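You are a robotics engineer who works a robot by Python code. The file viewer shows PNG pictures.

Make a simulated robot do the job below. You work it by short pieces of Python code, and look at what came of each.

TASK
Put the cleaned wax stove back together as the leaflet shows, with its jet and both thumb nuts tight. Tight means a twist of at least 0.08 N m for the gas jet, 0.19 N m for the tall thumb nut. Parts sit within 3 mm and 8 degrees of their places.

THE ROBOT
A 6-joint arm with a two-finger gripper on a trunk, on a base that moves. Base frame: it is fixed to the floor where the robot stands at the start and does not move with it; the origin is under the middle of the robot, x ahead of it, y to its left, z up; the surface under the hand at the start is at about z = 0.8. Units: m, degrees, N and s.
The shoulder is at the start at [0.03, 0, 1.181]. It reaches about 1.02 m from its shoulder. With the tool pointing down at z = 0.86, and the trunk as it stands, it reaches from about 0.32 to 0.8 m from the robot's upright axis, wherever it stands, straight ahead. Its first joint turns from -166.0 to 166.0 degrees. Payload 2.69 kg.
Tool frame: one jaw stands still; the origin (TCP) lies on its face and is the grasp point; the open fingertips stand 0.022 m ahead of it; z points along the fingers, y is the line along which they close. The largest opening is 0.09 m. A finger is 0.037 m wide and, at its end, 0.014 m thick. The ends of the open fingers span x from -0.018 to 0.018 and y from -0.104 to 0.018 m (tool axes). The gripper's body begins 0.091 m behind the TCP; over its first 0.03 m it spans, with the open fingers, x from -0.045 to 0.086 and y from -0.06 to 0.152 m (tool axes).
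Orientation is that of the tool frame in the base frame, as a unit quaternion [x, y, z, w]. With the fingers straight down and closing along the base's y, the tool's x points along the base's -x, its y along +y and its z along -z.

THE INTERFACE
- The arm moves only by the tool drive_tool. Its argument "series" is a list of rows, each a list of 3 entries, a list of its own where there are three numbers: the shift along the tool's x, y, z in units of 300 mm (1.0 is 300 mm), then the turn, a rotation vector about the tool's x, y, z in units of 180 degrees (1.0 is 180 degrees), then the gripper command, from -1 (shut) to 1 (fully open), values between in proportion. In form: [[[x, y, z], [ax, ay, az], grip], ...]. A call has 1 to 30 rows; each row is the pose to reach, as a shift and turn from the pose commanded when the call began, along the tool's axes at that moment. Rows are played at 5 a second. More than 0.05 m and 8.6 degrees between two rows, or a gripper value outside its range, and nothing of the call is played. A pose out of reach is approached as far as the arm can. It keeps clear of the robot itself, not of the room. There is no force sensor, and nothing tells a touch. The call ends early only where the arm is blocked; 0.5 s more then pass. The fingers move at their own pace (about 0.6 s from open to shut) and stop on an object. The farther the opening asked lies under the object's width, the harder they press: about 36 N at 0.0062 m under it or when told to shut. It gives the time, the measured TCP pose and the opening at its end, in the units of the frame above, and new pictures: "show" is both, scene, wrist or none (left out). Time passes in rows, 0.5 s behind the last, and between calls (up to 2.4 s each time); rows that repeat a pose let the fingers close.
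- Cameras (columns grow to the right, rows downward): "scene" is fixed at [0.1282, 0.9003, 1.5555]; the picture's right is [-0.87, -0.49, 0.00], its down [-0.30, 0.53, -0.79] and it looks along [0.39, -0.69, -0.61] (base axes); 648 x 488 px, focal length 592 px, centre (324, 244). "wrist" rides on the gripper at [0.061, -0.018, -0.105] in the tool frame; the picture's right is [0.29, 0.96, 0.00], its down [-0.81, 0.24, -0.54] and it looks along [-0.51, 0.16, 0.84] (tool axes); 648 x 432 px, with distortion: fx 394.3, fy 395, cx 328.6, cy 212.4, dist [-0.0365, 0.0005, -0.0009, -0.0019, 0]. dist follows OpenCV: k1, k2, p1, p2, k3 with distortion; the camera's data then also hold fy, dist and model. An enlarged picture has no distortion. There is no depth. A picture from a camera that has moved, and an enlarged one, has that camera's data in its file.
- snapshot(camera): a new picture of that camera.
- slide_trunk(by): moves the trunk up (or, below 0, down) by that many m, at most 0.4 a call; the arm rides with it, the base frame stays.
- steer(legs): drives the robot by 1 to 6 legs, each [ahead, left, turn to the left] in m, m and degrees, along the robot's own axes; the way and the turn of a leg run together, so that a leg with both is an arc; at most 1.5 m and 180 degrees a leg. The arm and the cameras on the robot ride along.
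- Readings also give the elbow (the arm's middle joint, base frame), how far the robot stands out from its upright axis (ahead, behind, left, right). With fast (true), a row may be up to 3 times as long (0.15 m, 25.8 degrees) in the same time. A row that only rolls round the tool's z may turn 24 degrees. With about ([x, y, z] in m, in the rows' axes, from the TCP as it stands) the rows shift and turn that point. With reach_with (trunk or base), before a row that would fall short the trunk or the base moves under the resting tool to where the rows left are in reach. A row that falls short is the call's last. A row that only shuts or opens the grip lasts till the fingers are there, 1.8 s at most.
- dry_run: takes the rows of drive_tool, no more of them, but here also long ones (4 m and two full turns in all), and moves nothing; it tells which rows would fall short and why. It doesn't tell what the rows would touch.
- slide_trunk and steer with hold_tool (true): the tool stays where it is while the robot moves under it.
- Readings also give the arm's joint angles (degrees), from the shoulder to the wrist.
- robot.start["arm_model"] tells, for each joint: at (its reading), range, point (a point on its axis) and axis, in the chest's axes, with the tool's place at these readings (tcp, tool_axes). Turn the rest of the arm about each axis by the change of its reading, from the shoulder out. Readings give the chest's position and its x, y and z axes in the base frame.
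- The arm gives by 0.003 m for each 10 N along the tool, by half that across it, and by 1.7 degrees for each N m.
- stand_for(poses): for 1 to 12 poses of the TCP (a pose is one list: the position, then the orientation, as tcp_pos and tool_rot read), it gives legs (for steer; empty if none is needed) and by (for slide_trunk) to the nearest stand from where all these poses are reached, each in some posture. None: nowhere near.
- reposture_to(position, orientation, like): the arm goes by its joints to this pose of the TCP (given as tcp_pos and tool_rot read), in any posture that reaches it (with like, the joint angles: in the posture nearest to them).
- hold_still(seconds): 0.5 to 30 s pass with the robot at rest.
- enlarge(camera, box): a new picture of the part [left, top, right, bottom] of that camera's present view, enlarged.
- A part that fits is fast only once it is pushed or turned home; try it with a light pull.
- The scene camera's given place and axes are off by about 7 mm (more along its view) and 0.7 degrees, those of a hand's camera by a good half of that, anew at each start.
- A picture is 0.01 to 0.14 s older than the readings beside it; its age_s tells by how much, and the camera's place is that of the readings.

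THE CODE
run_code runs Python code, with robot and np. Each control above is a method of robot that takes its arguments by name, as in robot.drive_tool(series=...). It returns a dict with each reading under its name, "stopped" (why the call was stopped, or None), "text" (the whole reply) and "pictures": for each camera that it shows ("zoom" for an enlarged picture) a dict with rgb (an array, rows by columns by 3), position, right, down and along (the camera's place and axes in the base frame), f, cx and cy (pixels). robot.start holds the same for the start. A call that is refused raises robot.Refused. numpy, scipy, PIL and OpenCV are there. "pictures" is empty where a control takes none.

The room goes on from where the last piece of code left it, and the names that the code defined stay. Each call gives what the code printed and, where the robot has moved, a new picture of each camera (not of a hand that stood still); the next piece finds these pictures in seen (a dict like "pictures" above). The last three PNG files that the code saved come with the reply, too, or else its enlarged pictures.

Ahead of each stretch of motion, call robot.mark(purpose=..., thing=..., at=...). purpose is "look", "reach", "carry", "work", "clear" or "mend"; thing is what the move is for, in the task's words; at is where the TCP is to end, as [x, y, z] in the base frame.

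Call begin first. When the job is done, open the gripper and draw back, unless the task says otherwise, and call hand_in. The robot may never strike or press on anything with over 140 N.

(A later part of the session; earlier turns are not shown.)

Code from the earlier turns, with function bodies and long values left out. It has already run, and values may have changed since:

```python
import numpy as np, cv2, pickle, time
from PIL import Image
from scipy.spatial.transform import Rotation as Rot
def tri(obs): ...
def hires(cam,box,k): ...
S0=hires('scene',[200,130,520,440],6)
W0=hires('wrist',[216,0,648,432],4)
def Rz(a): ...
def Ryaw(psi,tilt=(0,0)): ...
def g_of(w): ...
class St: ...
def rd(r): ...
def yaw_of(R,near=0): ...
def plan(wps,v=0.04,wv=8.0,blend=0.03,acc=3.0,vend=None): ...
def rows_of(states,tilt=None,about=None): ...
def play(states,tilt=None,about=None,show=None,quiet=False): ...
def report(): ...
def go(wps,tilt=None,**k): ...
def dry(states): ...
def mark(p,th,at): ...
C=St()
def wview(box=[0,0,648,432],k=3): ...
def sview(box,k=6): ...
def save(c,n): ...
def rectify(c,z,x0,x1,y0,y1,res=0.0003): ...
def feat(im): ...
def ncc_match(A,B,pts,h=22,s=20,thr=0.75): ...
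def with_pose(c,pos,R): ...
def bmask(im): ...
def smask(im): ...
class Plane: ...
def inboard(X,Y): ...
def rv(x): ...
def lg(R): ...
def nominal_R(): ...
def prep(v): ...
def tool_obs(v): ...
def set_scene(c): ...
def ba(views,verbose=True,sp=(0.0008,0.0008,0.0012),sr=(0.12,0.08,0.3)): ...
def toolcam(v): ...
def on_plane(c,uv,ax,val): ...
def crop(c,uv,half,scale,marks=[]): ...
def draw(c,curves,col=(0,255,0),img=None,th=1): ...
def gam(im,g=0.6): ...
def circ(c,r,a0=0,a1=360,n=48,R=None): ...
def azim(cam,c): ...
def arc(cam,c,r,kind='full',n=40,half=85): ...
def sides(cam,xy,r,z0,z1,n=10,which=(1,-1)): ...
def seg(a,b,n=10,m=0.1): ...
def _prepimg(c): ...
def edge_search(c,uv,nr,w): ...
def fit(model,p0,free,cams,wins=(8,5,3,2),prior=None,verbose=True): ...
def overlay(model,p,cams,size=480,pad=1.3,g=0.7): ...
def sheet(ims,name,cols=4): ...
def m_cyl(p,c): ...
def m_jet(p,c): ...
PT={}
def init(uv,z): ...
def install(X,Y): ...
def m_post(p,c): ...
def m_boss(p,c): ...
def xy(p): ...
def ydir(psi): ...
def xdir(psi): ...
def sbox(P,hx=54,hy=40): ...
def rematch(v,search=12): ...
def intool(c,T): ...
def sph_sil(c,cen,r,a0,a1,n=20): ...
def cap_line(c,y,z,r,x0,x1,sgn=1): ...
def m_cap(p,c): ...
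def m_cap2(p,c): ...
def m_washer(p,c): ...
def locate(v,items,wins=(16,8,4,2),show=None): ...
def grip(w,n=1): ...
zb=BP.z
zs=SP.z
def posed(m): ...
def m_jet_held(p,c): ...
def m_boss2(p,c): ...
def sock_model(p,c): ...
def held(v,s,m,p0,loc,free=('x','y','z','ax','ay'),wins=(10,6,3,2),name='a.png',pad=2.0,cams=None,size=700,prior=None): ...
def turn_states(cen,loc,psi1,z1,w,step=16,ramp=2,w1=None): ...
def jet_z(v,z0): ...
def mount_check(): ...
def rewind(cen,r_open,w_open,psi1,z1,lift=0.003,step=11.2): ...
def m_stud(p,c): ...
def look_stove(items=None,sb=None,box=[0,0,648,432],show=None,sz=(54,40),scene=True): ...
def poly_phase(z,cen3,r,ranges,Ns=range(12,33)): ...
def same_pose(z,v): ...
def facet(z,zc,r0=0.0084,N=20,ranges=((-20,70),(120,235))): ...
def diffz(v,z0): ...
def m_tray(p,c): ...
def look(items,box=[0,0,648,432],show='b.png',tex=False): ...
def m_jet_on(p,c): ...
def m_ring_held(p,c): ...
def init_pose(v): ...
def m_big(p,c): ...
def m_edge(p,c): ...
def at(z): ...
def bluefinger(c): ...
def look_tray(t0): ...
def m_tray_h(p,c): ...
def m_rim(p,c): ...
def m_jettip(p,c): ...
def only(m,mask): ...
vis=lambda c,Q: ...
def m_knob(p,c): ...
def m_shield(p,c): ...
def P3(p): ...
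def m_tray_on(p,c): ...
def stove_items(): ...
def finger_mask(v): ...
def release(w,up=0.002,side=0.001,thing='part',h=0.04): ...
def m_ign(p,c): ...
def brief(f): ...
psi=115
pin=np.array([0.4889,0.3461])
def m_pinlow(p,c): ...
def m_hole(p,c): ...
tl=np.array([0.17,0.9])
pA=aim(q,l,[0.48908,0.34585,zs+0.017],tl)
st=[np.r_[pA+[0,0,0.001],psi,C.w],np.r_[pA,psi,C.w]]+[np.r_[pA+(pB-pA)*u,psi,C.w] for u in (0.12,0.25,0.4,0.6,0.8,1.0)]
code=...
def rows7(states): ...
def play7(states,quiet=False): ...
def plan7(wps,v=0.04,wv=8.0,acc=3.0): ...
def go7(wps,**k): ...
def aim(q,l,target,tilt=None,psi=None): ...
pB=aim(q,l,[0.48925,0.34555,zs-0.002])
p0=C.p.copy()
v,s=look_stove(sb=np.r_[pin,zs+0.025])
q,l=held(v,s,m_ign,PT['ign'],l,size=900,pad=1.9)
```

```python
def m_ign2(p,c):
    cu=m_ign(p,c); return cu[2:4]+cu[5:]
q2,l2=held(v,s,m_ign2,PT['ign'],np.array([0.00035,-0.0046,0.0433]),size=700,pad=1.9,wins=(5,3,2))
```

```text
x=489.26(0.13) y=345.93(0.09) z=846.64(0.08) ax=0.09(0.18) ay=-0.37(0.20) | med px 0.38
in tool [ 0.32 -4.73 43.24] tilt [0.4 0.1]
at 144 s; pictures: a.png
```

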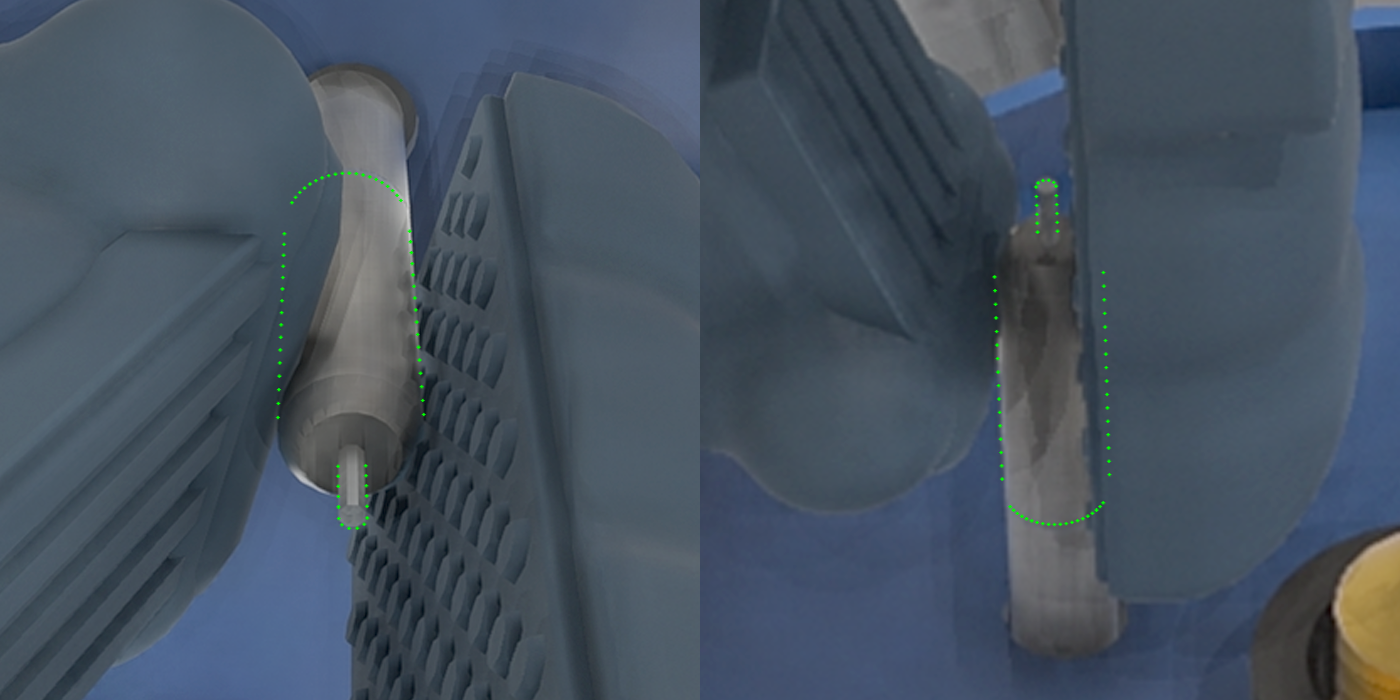

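```python
g=PT['knob']; psi=93
mark('clear','igniter',C.p+[0,0,0.045])
p0=C.p.copy(); y=ydir(C.psi)
st=[np.r_[p0+[0,0,0.001]+y*0.0005,C.psi,0.015,C.tilt],np.r_[p0+[0,0,0.003]+y*0.002,C.psi,0.015,C.tilt]]
play7(st,quiet=True)
errB=np.array([-0.0015,0.0,0.002])
hov=np.r_[g['x'],g['y'],zb+0.0235+0.026]+ydir(psi)*(g['r']+0.003)+xdir(psi)*0.005-errB
mark('reach','red knob',hov)
go7([(C.p+[0,0,0.047],115,0.017,0.022,(0,0)),(np.r_[0.495,0.27,0.945],112,0.022),(np.r_[hov[:2]+[-0.004,0.04],0.915],psi+1,0.033),(np.r_[hov[:2],0.895],psi,0.033,0.03),(hov,psi,0.033,0.02)])
v=look([(m_knob,PT['knob']),(m_shield,PT['shield'])]); Vknob=v
```

```text
t 149.9 cmd [ 0.5321 -0.1415  0.8599] yaw 93.0 | meas-cmd mm [ 0.12 -0.33  2.26] deg [ 0.    0.   -0.16] | w 32.9 (cmd 33.0) j7 -108.5 chest z 1.1805
cam in read tool [ 0.06   -0.0166 -0.1051]  in cmd tool [ 0.0604 -0.0165 -0.1074]
dx=-0.86(0.01) dy=0.25(0.04) dz=0.22(0.04) | med px 0.30
true tcp [ 0.5307 -0.1412  0.8622] true-cmd mm [-1.35  0.32  2.24]
at 150 s; pictures: scene, wrist, b.png
```

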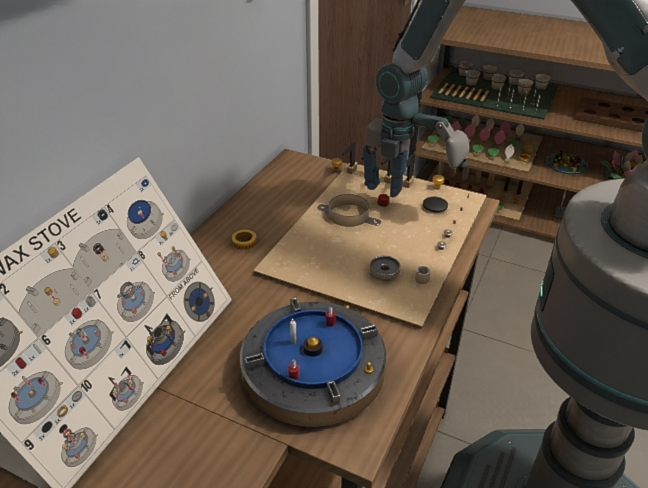

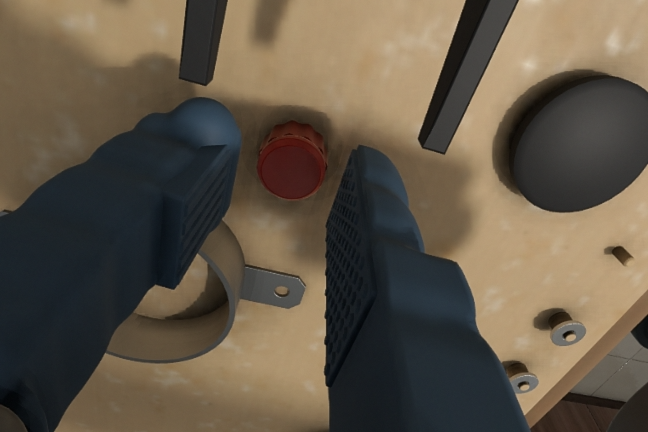

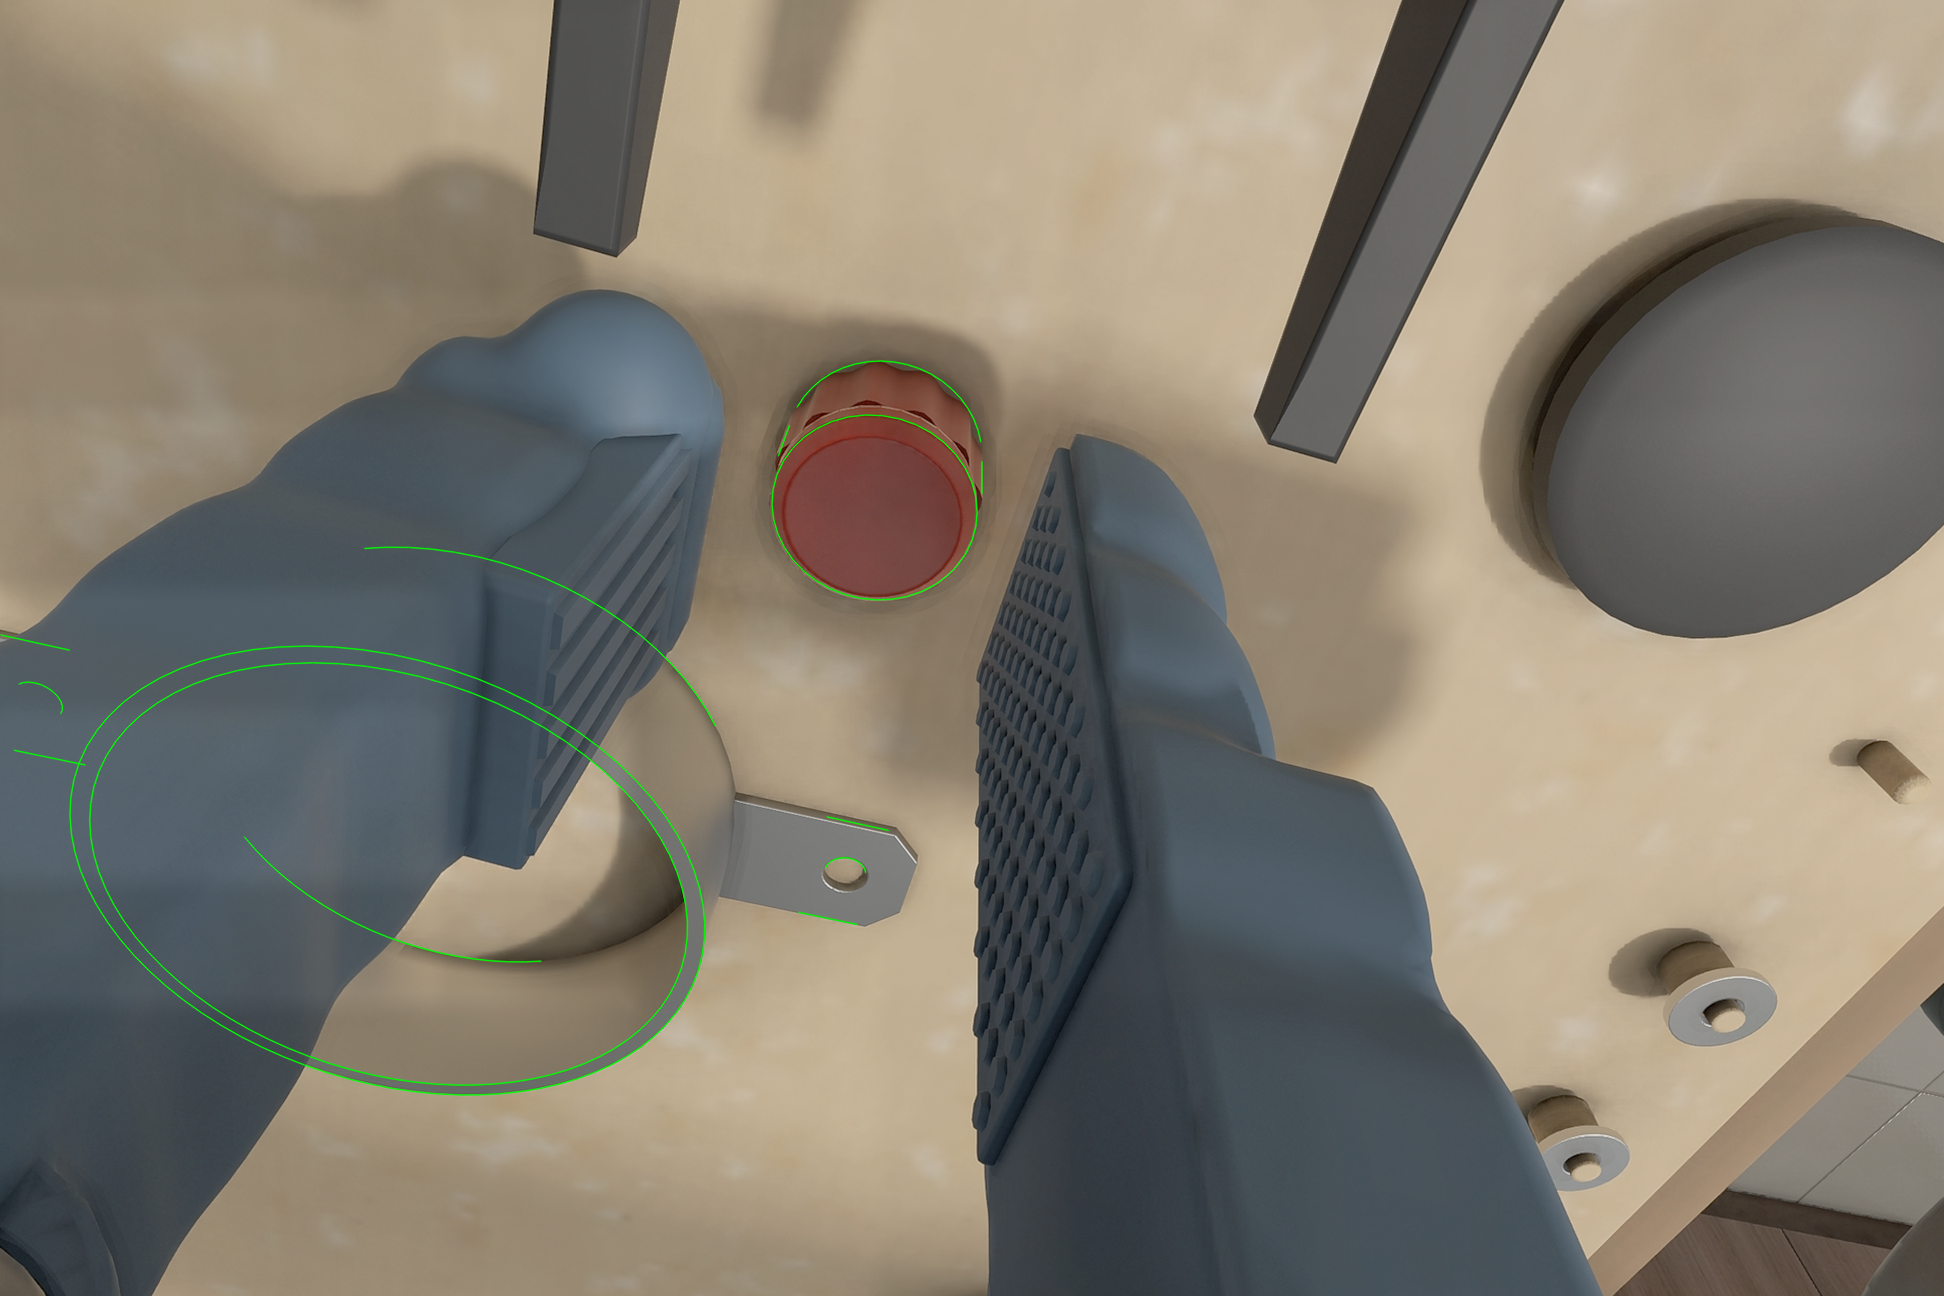

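```python
d=crop(S0,(1070,210),240,4); d.img=gam(d.img,0.55); Image.fromarray(d.img[280:1640]).save('a.png')
for a,b in [((1210,226),(1268,443)),((1222,229),(1337,462)),((1088,198),(535,234)),((1099,201),(618,256))]:
    P,r=tri([(S0,a),(Vknob,b)]); print(P.round(4),np.round(r,4))
Image.fromarray(gam(W0.img,0.7)).save('c.png'); print(W0.img.shape,W0.pos)
```

```text
[ 0.527  -0.1783  0.8878] [0.0001 0.0001]
[ 0.5222 -0.1785  0.8879] [0.0001 0.0001]
[ 0.5749 -0.1758  0.8877] [0.0004 0.0004]
[ 0.5702 -0.176   0.8875] [0.0001 0.0001]
(1728, 1728, 3) [ 0.4322 -0.2701  1.2006]
at 150 s; pictures: a.png, c.png
```

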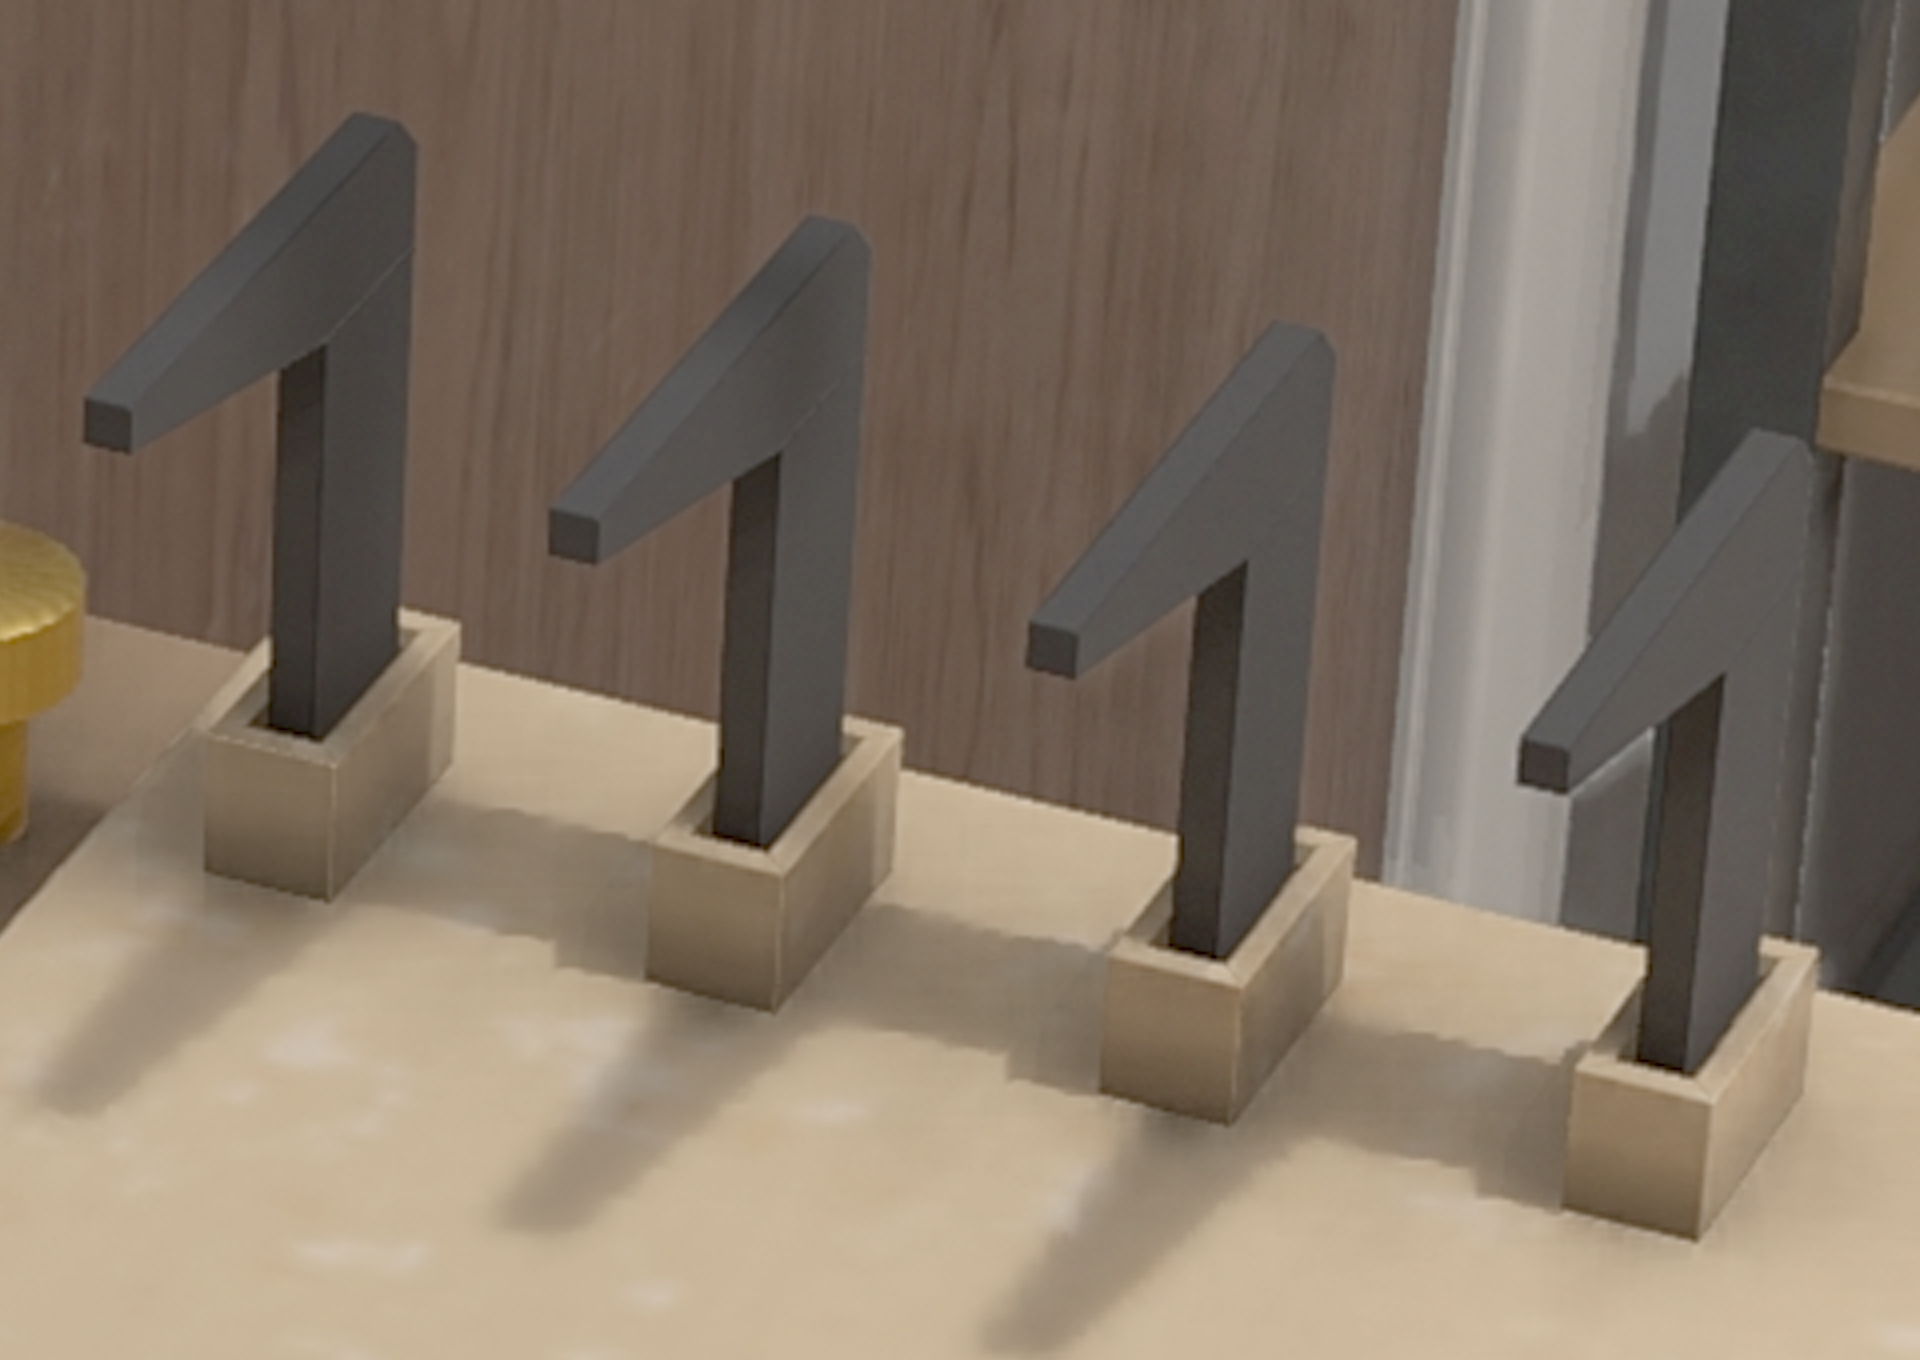

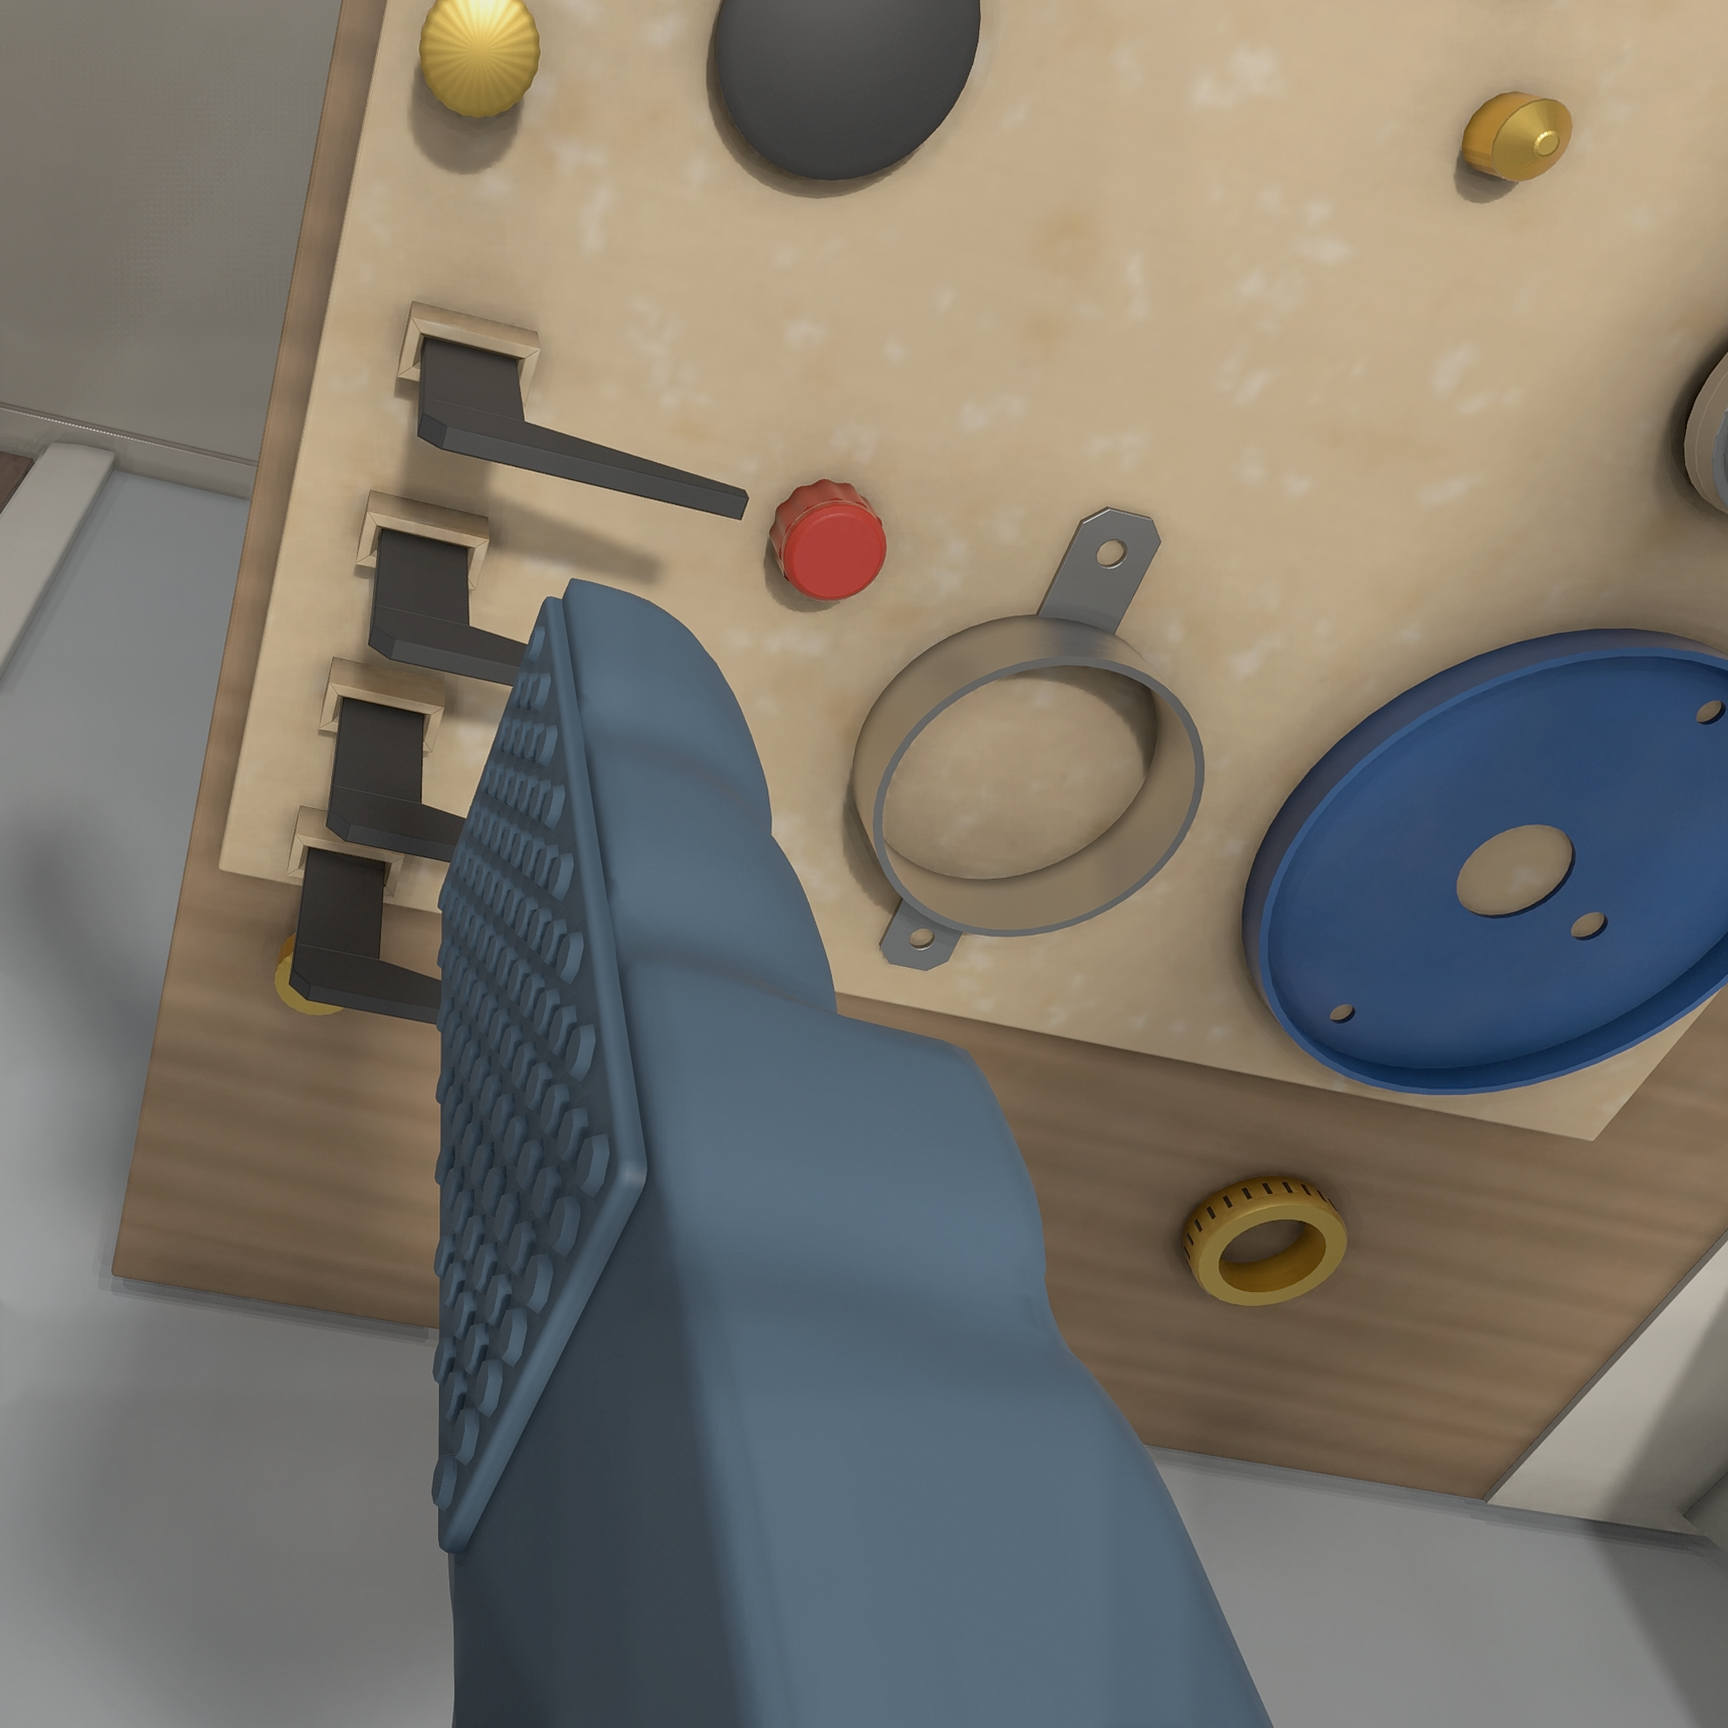

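```python
g=PT['knob']; psi=93; err=C.err.copy(); err[2]=0.002
tg=np.r_[g['x'],g['y'],zb+0.0228]+ydir(psi)*(g['r']+0.0006)+xdir(psi)*0.005-err
mark('reach','red knob',tg)
go7([(tg+ydir(psi)*0.0012+[0,0,0.006],psi,0.033,0.012),(tg,psi,0.033,0.004)],acc=2)
grip(0.022)
v=wview(); init_pose(v); s=set_scene(sview(sbox(P3(g))))
sheet(overlay(m_knob,PT['knob'],[v,s],size=800,pad=2.2),'a.png')
```

```text
t 151.5 cmd [ 0.5343 -0.1417  0.8332] yaw 93.0 | meas-cmd mm [ 0.27 -0.34  1.56] deg [ 0.    0.   -0.16] | w 32.9 (cmd 33.0) j7 -108.5 chest z 1.1805
t 152.1 cmd [ 0.5343 -0.1417  0.8332] yaw 93.0 | meas-cmd mm [-0.83  0.96  3.36] deg [ 0.08 -0.08 -0.16] | w 24.5 (cmd 22.0) j7 -108.9 chest z 1.1805
cam in read tool [ 0.0608 -0.0189 -0.1059]  in cmd tool [ 0.06   -0.0178 -0.1092]
at 152 s; pictures: scene, wrist, a.png
```

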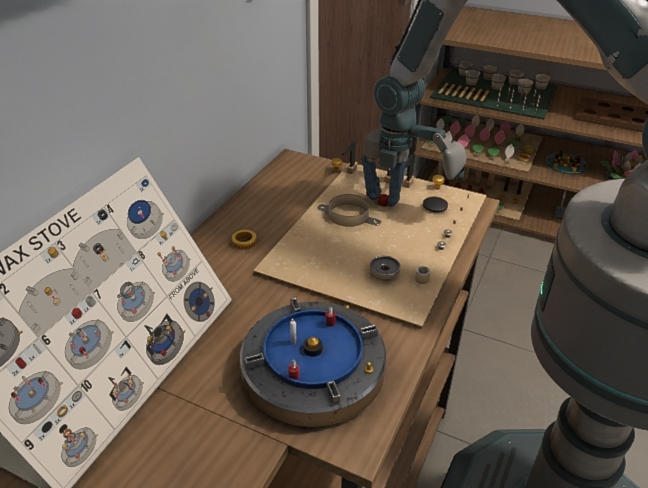

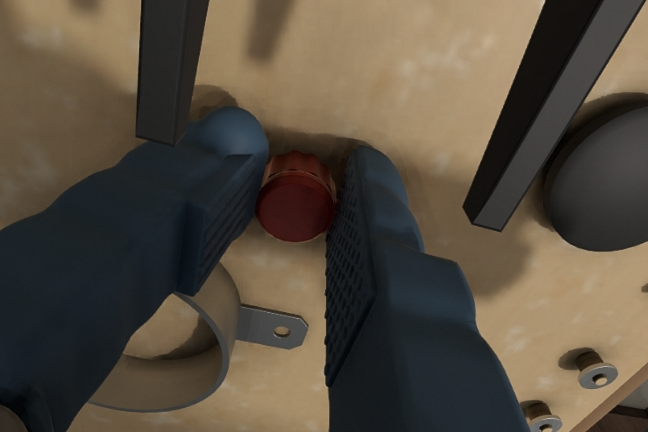

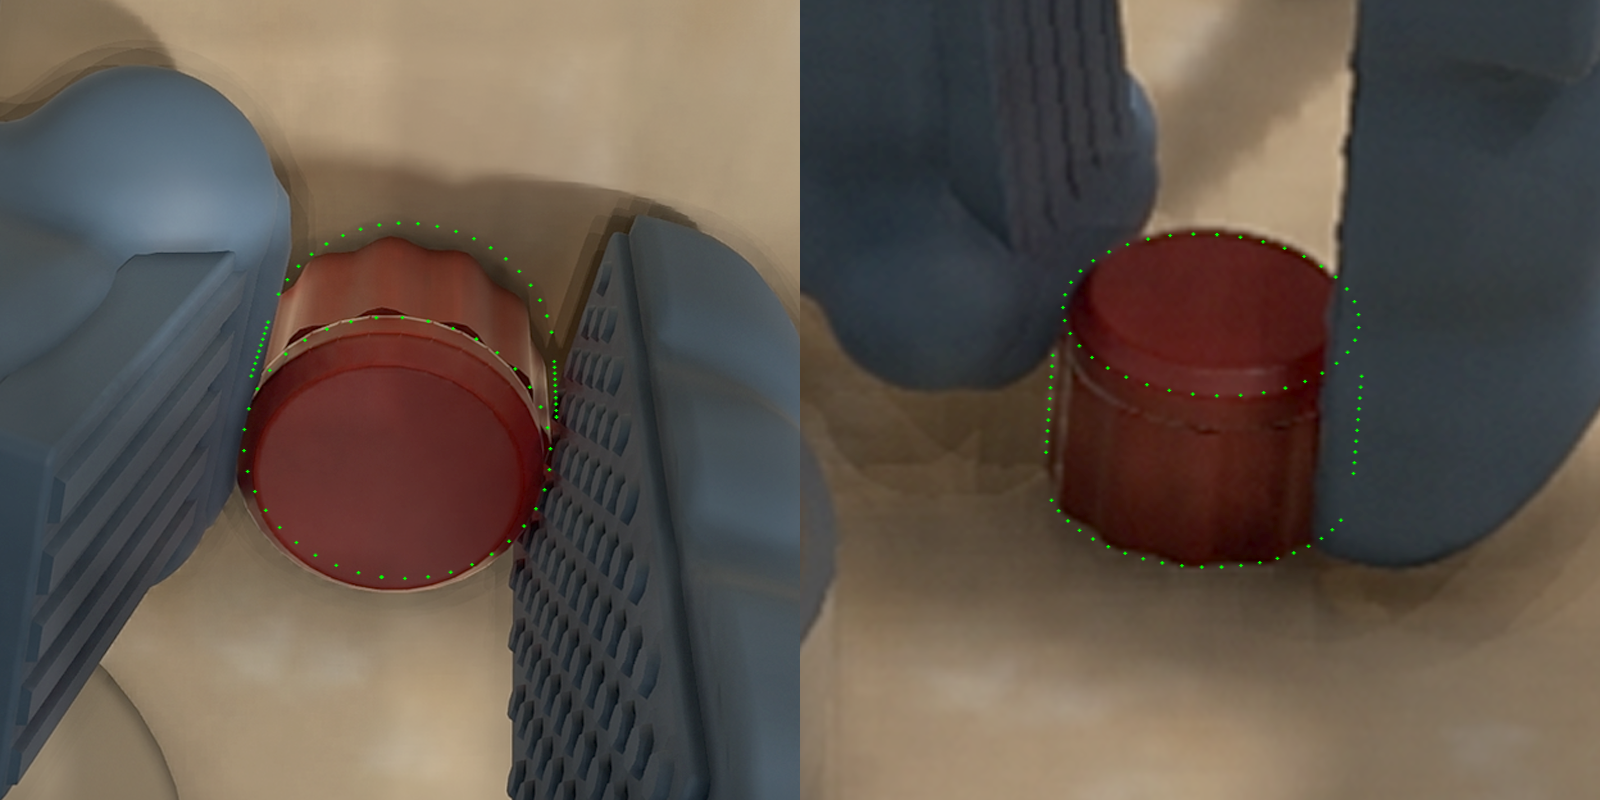

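```python
valve=np.array([0.36028,0.33979])
mark('carry','red knob',np.r_[valve,zs+0.045])
p0=C.p.copy(); play7([np.r_[p0+[0,0,h],psi,C.w] for h in (0.004,0.010,0.018)])
v=look([(m_shield,PT['shield'])],show=None); s=set_scene(sview(sbox(P3(g)+[0,0,0.02])))
def m_knob2(p,c):
    o=(p['x'],p['y']); z=p['z']
    return [arc(c,(*o,z+p['H']),p['r1'],n=60),arc(c,(*o,z+p['h2']),p['r2'],'front',half=70)]
kn=dict(PT['knob'],H=0.0178,r1=0.0107,h2=0.0133,r2=0.0128)
kn=fit(m_knob2,kn,['x','y','H','r1','h2','r2'],[Vknob,S0],wins=(6,3,2))
q,l=held(v,s,m_knob2,kn,[-0.0055,-0.0130,0.0245],size=600,pad=1.8,name=None)
sheet(overlay(m_knob2,kn,[Vknob,S0],size=600,pad=1.8)+overlay(posed(m_knob2),q,[v,s],size=600,pad=1.8),'a.png',cols=2)
```

```text
t 153.1 cmd [ 0.5343 -0.1417  0.8512] yaw 93.0 | meas-cmd mm [-0.13 -0.34  2.06] deg [ 0.08 -0.08 -0.16] | w 24.5 (cmd 22.0) j7 -108.9 chest z 1.1805
cam in read tool [ 0.0611 -0.0175 -0.1055]  in cmd tool [ 0.0616 -0.0171 -0.1075]
dx=-1.57(0.02) dy=-0.53(0.14) dz=-0.09(0.11) | med px 0.23
true tcp [ 0.5324 -0.1423  0.8533] true-cmd mm [-1.94 -0.66  2.02]
x=546.45(0.02) y=-135.36(0.02) H=19.07(0.04) r1=10.84(0.01) h2=14.22(0.14) r2=12.94(0.05) | med px 0.24
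x=545.48(0.09) y=-135.66(0.06) z=828.96(0.04) ax=0.67(0.16) ay=-1.92(0.26) | med px 0.25
in tool [ -5.88 -13.43  24.32] tilt [ 1.9 -0.6]
at 153 s; pictures: scene, wrist, a.png
```

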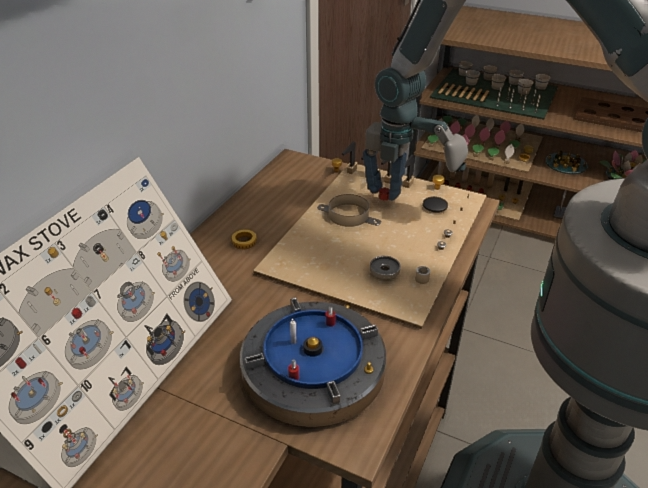

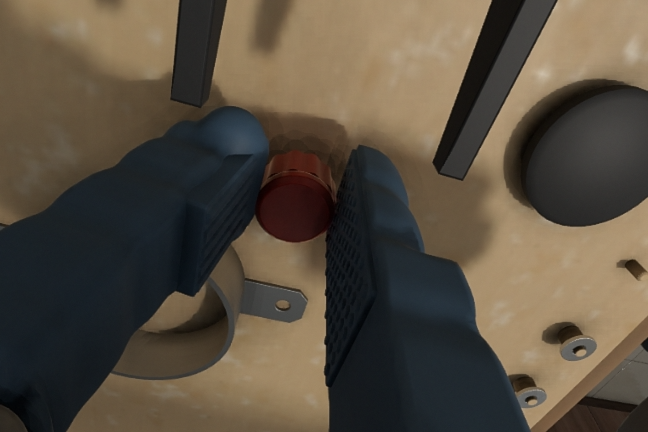

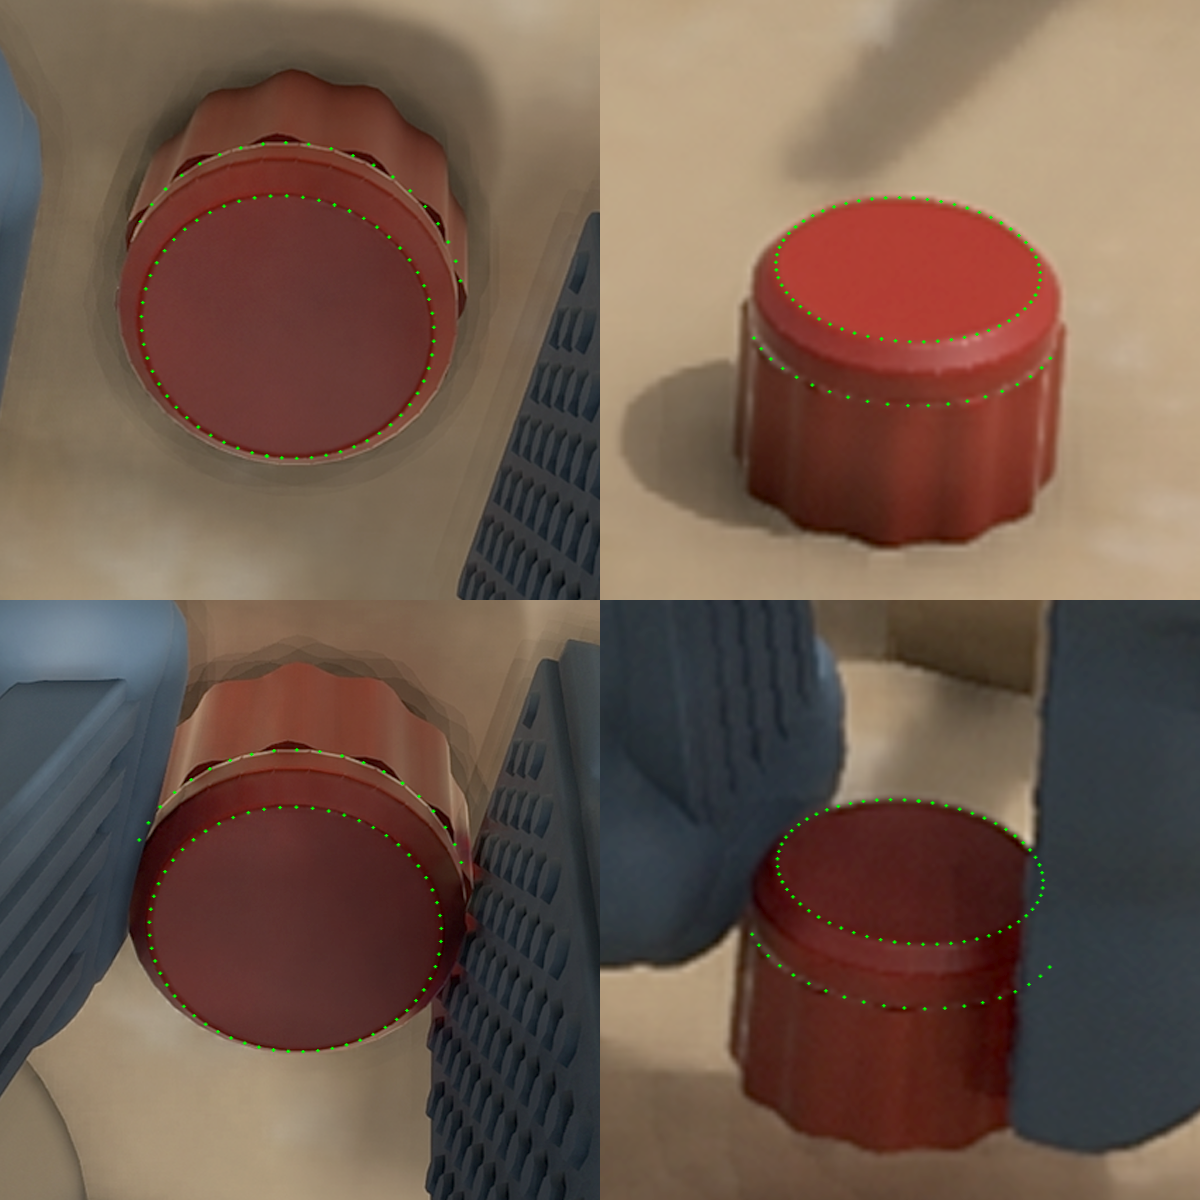

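```python
def tilt_for(q,v,psi):
    """hand tilt that levels the held part at yaw psi"""
    t=Ryaw(v.cmd[1],v.cmd[2]).T@(np.array([q['ax'],q['ay'],0])-np.r_[v.cmd[2],0])
    return -(Ryaw(psi)@t)[:2]
psi=3; tl=tilt_for(q,v,psi); print(tl)
errS=np.array([-0.0005,0.0002,0.0018])
hov=np.r_[valve,zs+0.0215]-Ryaw(psi,tl)@l-errS
mark('carry','red knob',hov)
go7([(C.p+[-0.002,0.008,0.045],93,C.w,0.03),(C.p+[-0.02,0.06,0.07],83,C.w),(np.r_[hov[:2]+[0.01,-0.04],0.92],psi+4,C.w,0.04,tl),(np.r_[hov[:2],0.908],psi,C.w,0.025),(hov,psi,C.w,0.012)])
EXTRA=[(m_jettip,{})]
v,s=look_stove(sb=np.r_[valve,zs+0.025],show='b.png')
q,l=held(v,s,m_knob2,kn,l,size=800,pad=2.6,cams=[v],free=('x','y'),name=None) if False else held(v,s,m_knob2,dict(kn),l,size=800,pad=2.6,cams=[v],prior=dict(z=((v.T[0]+v.T[1]@l)[2],0.0001),ax=(0,0.3),ay=(0,0.3)))
```

```text
[1.9183 0.6685]
t 157.9 cmd [0.3545 0.3519 0.891 ] yaw 3.0 | meas-cmd mm [0.6  0.23 1.75] deg [-0.1   0.18  0.21] | w 24.5 (cmd 22.0) j7 38.6 chest z 1.1817
cam in read tool [ 0.0619 -0.0196 -0.1057]  in cmd tool [ 0.0609 -0.0194 -0.1077]
dx=-0.27(0.01) dy=0.92(0.01) dz=-0.25(0.02) | med px 0.31
true tcp [0.3544 0.3524 0.8926] true-cmd mm [-0.1   0.48  1.65]
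x=360.89(0.04) y=339.99(0.04) z=867.84(0.03) ax=0.08(0.10) ay=-0.05(0.09) | med px 0.43
in tool [ -6.05 -13.45  24.31] tilt [-0.1 -0.1]
at 158 s; pictures: scene, wrist, b.png, a.png
```

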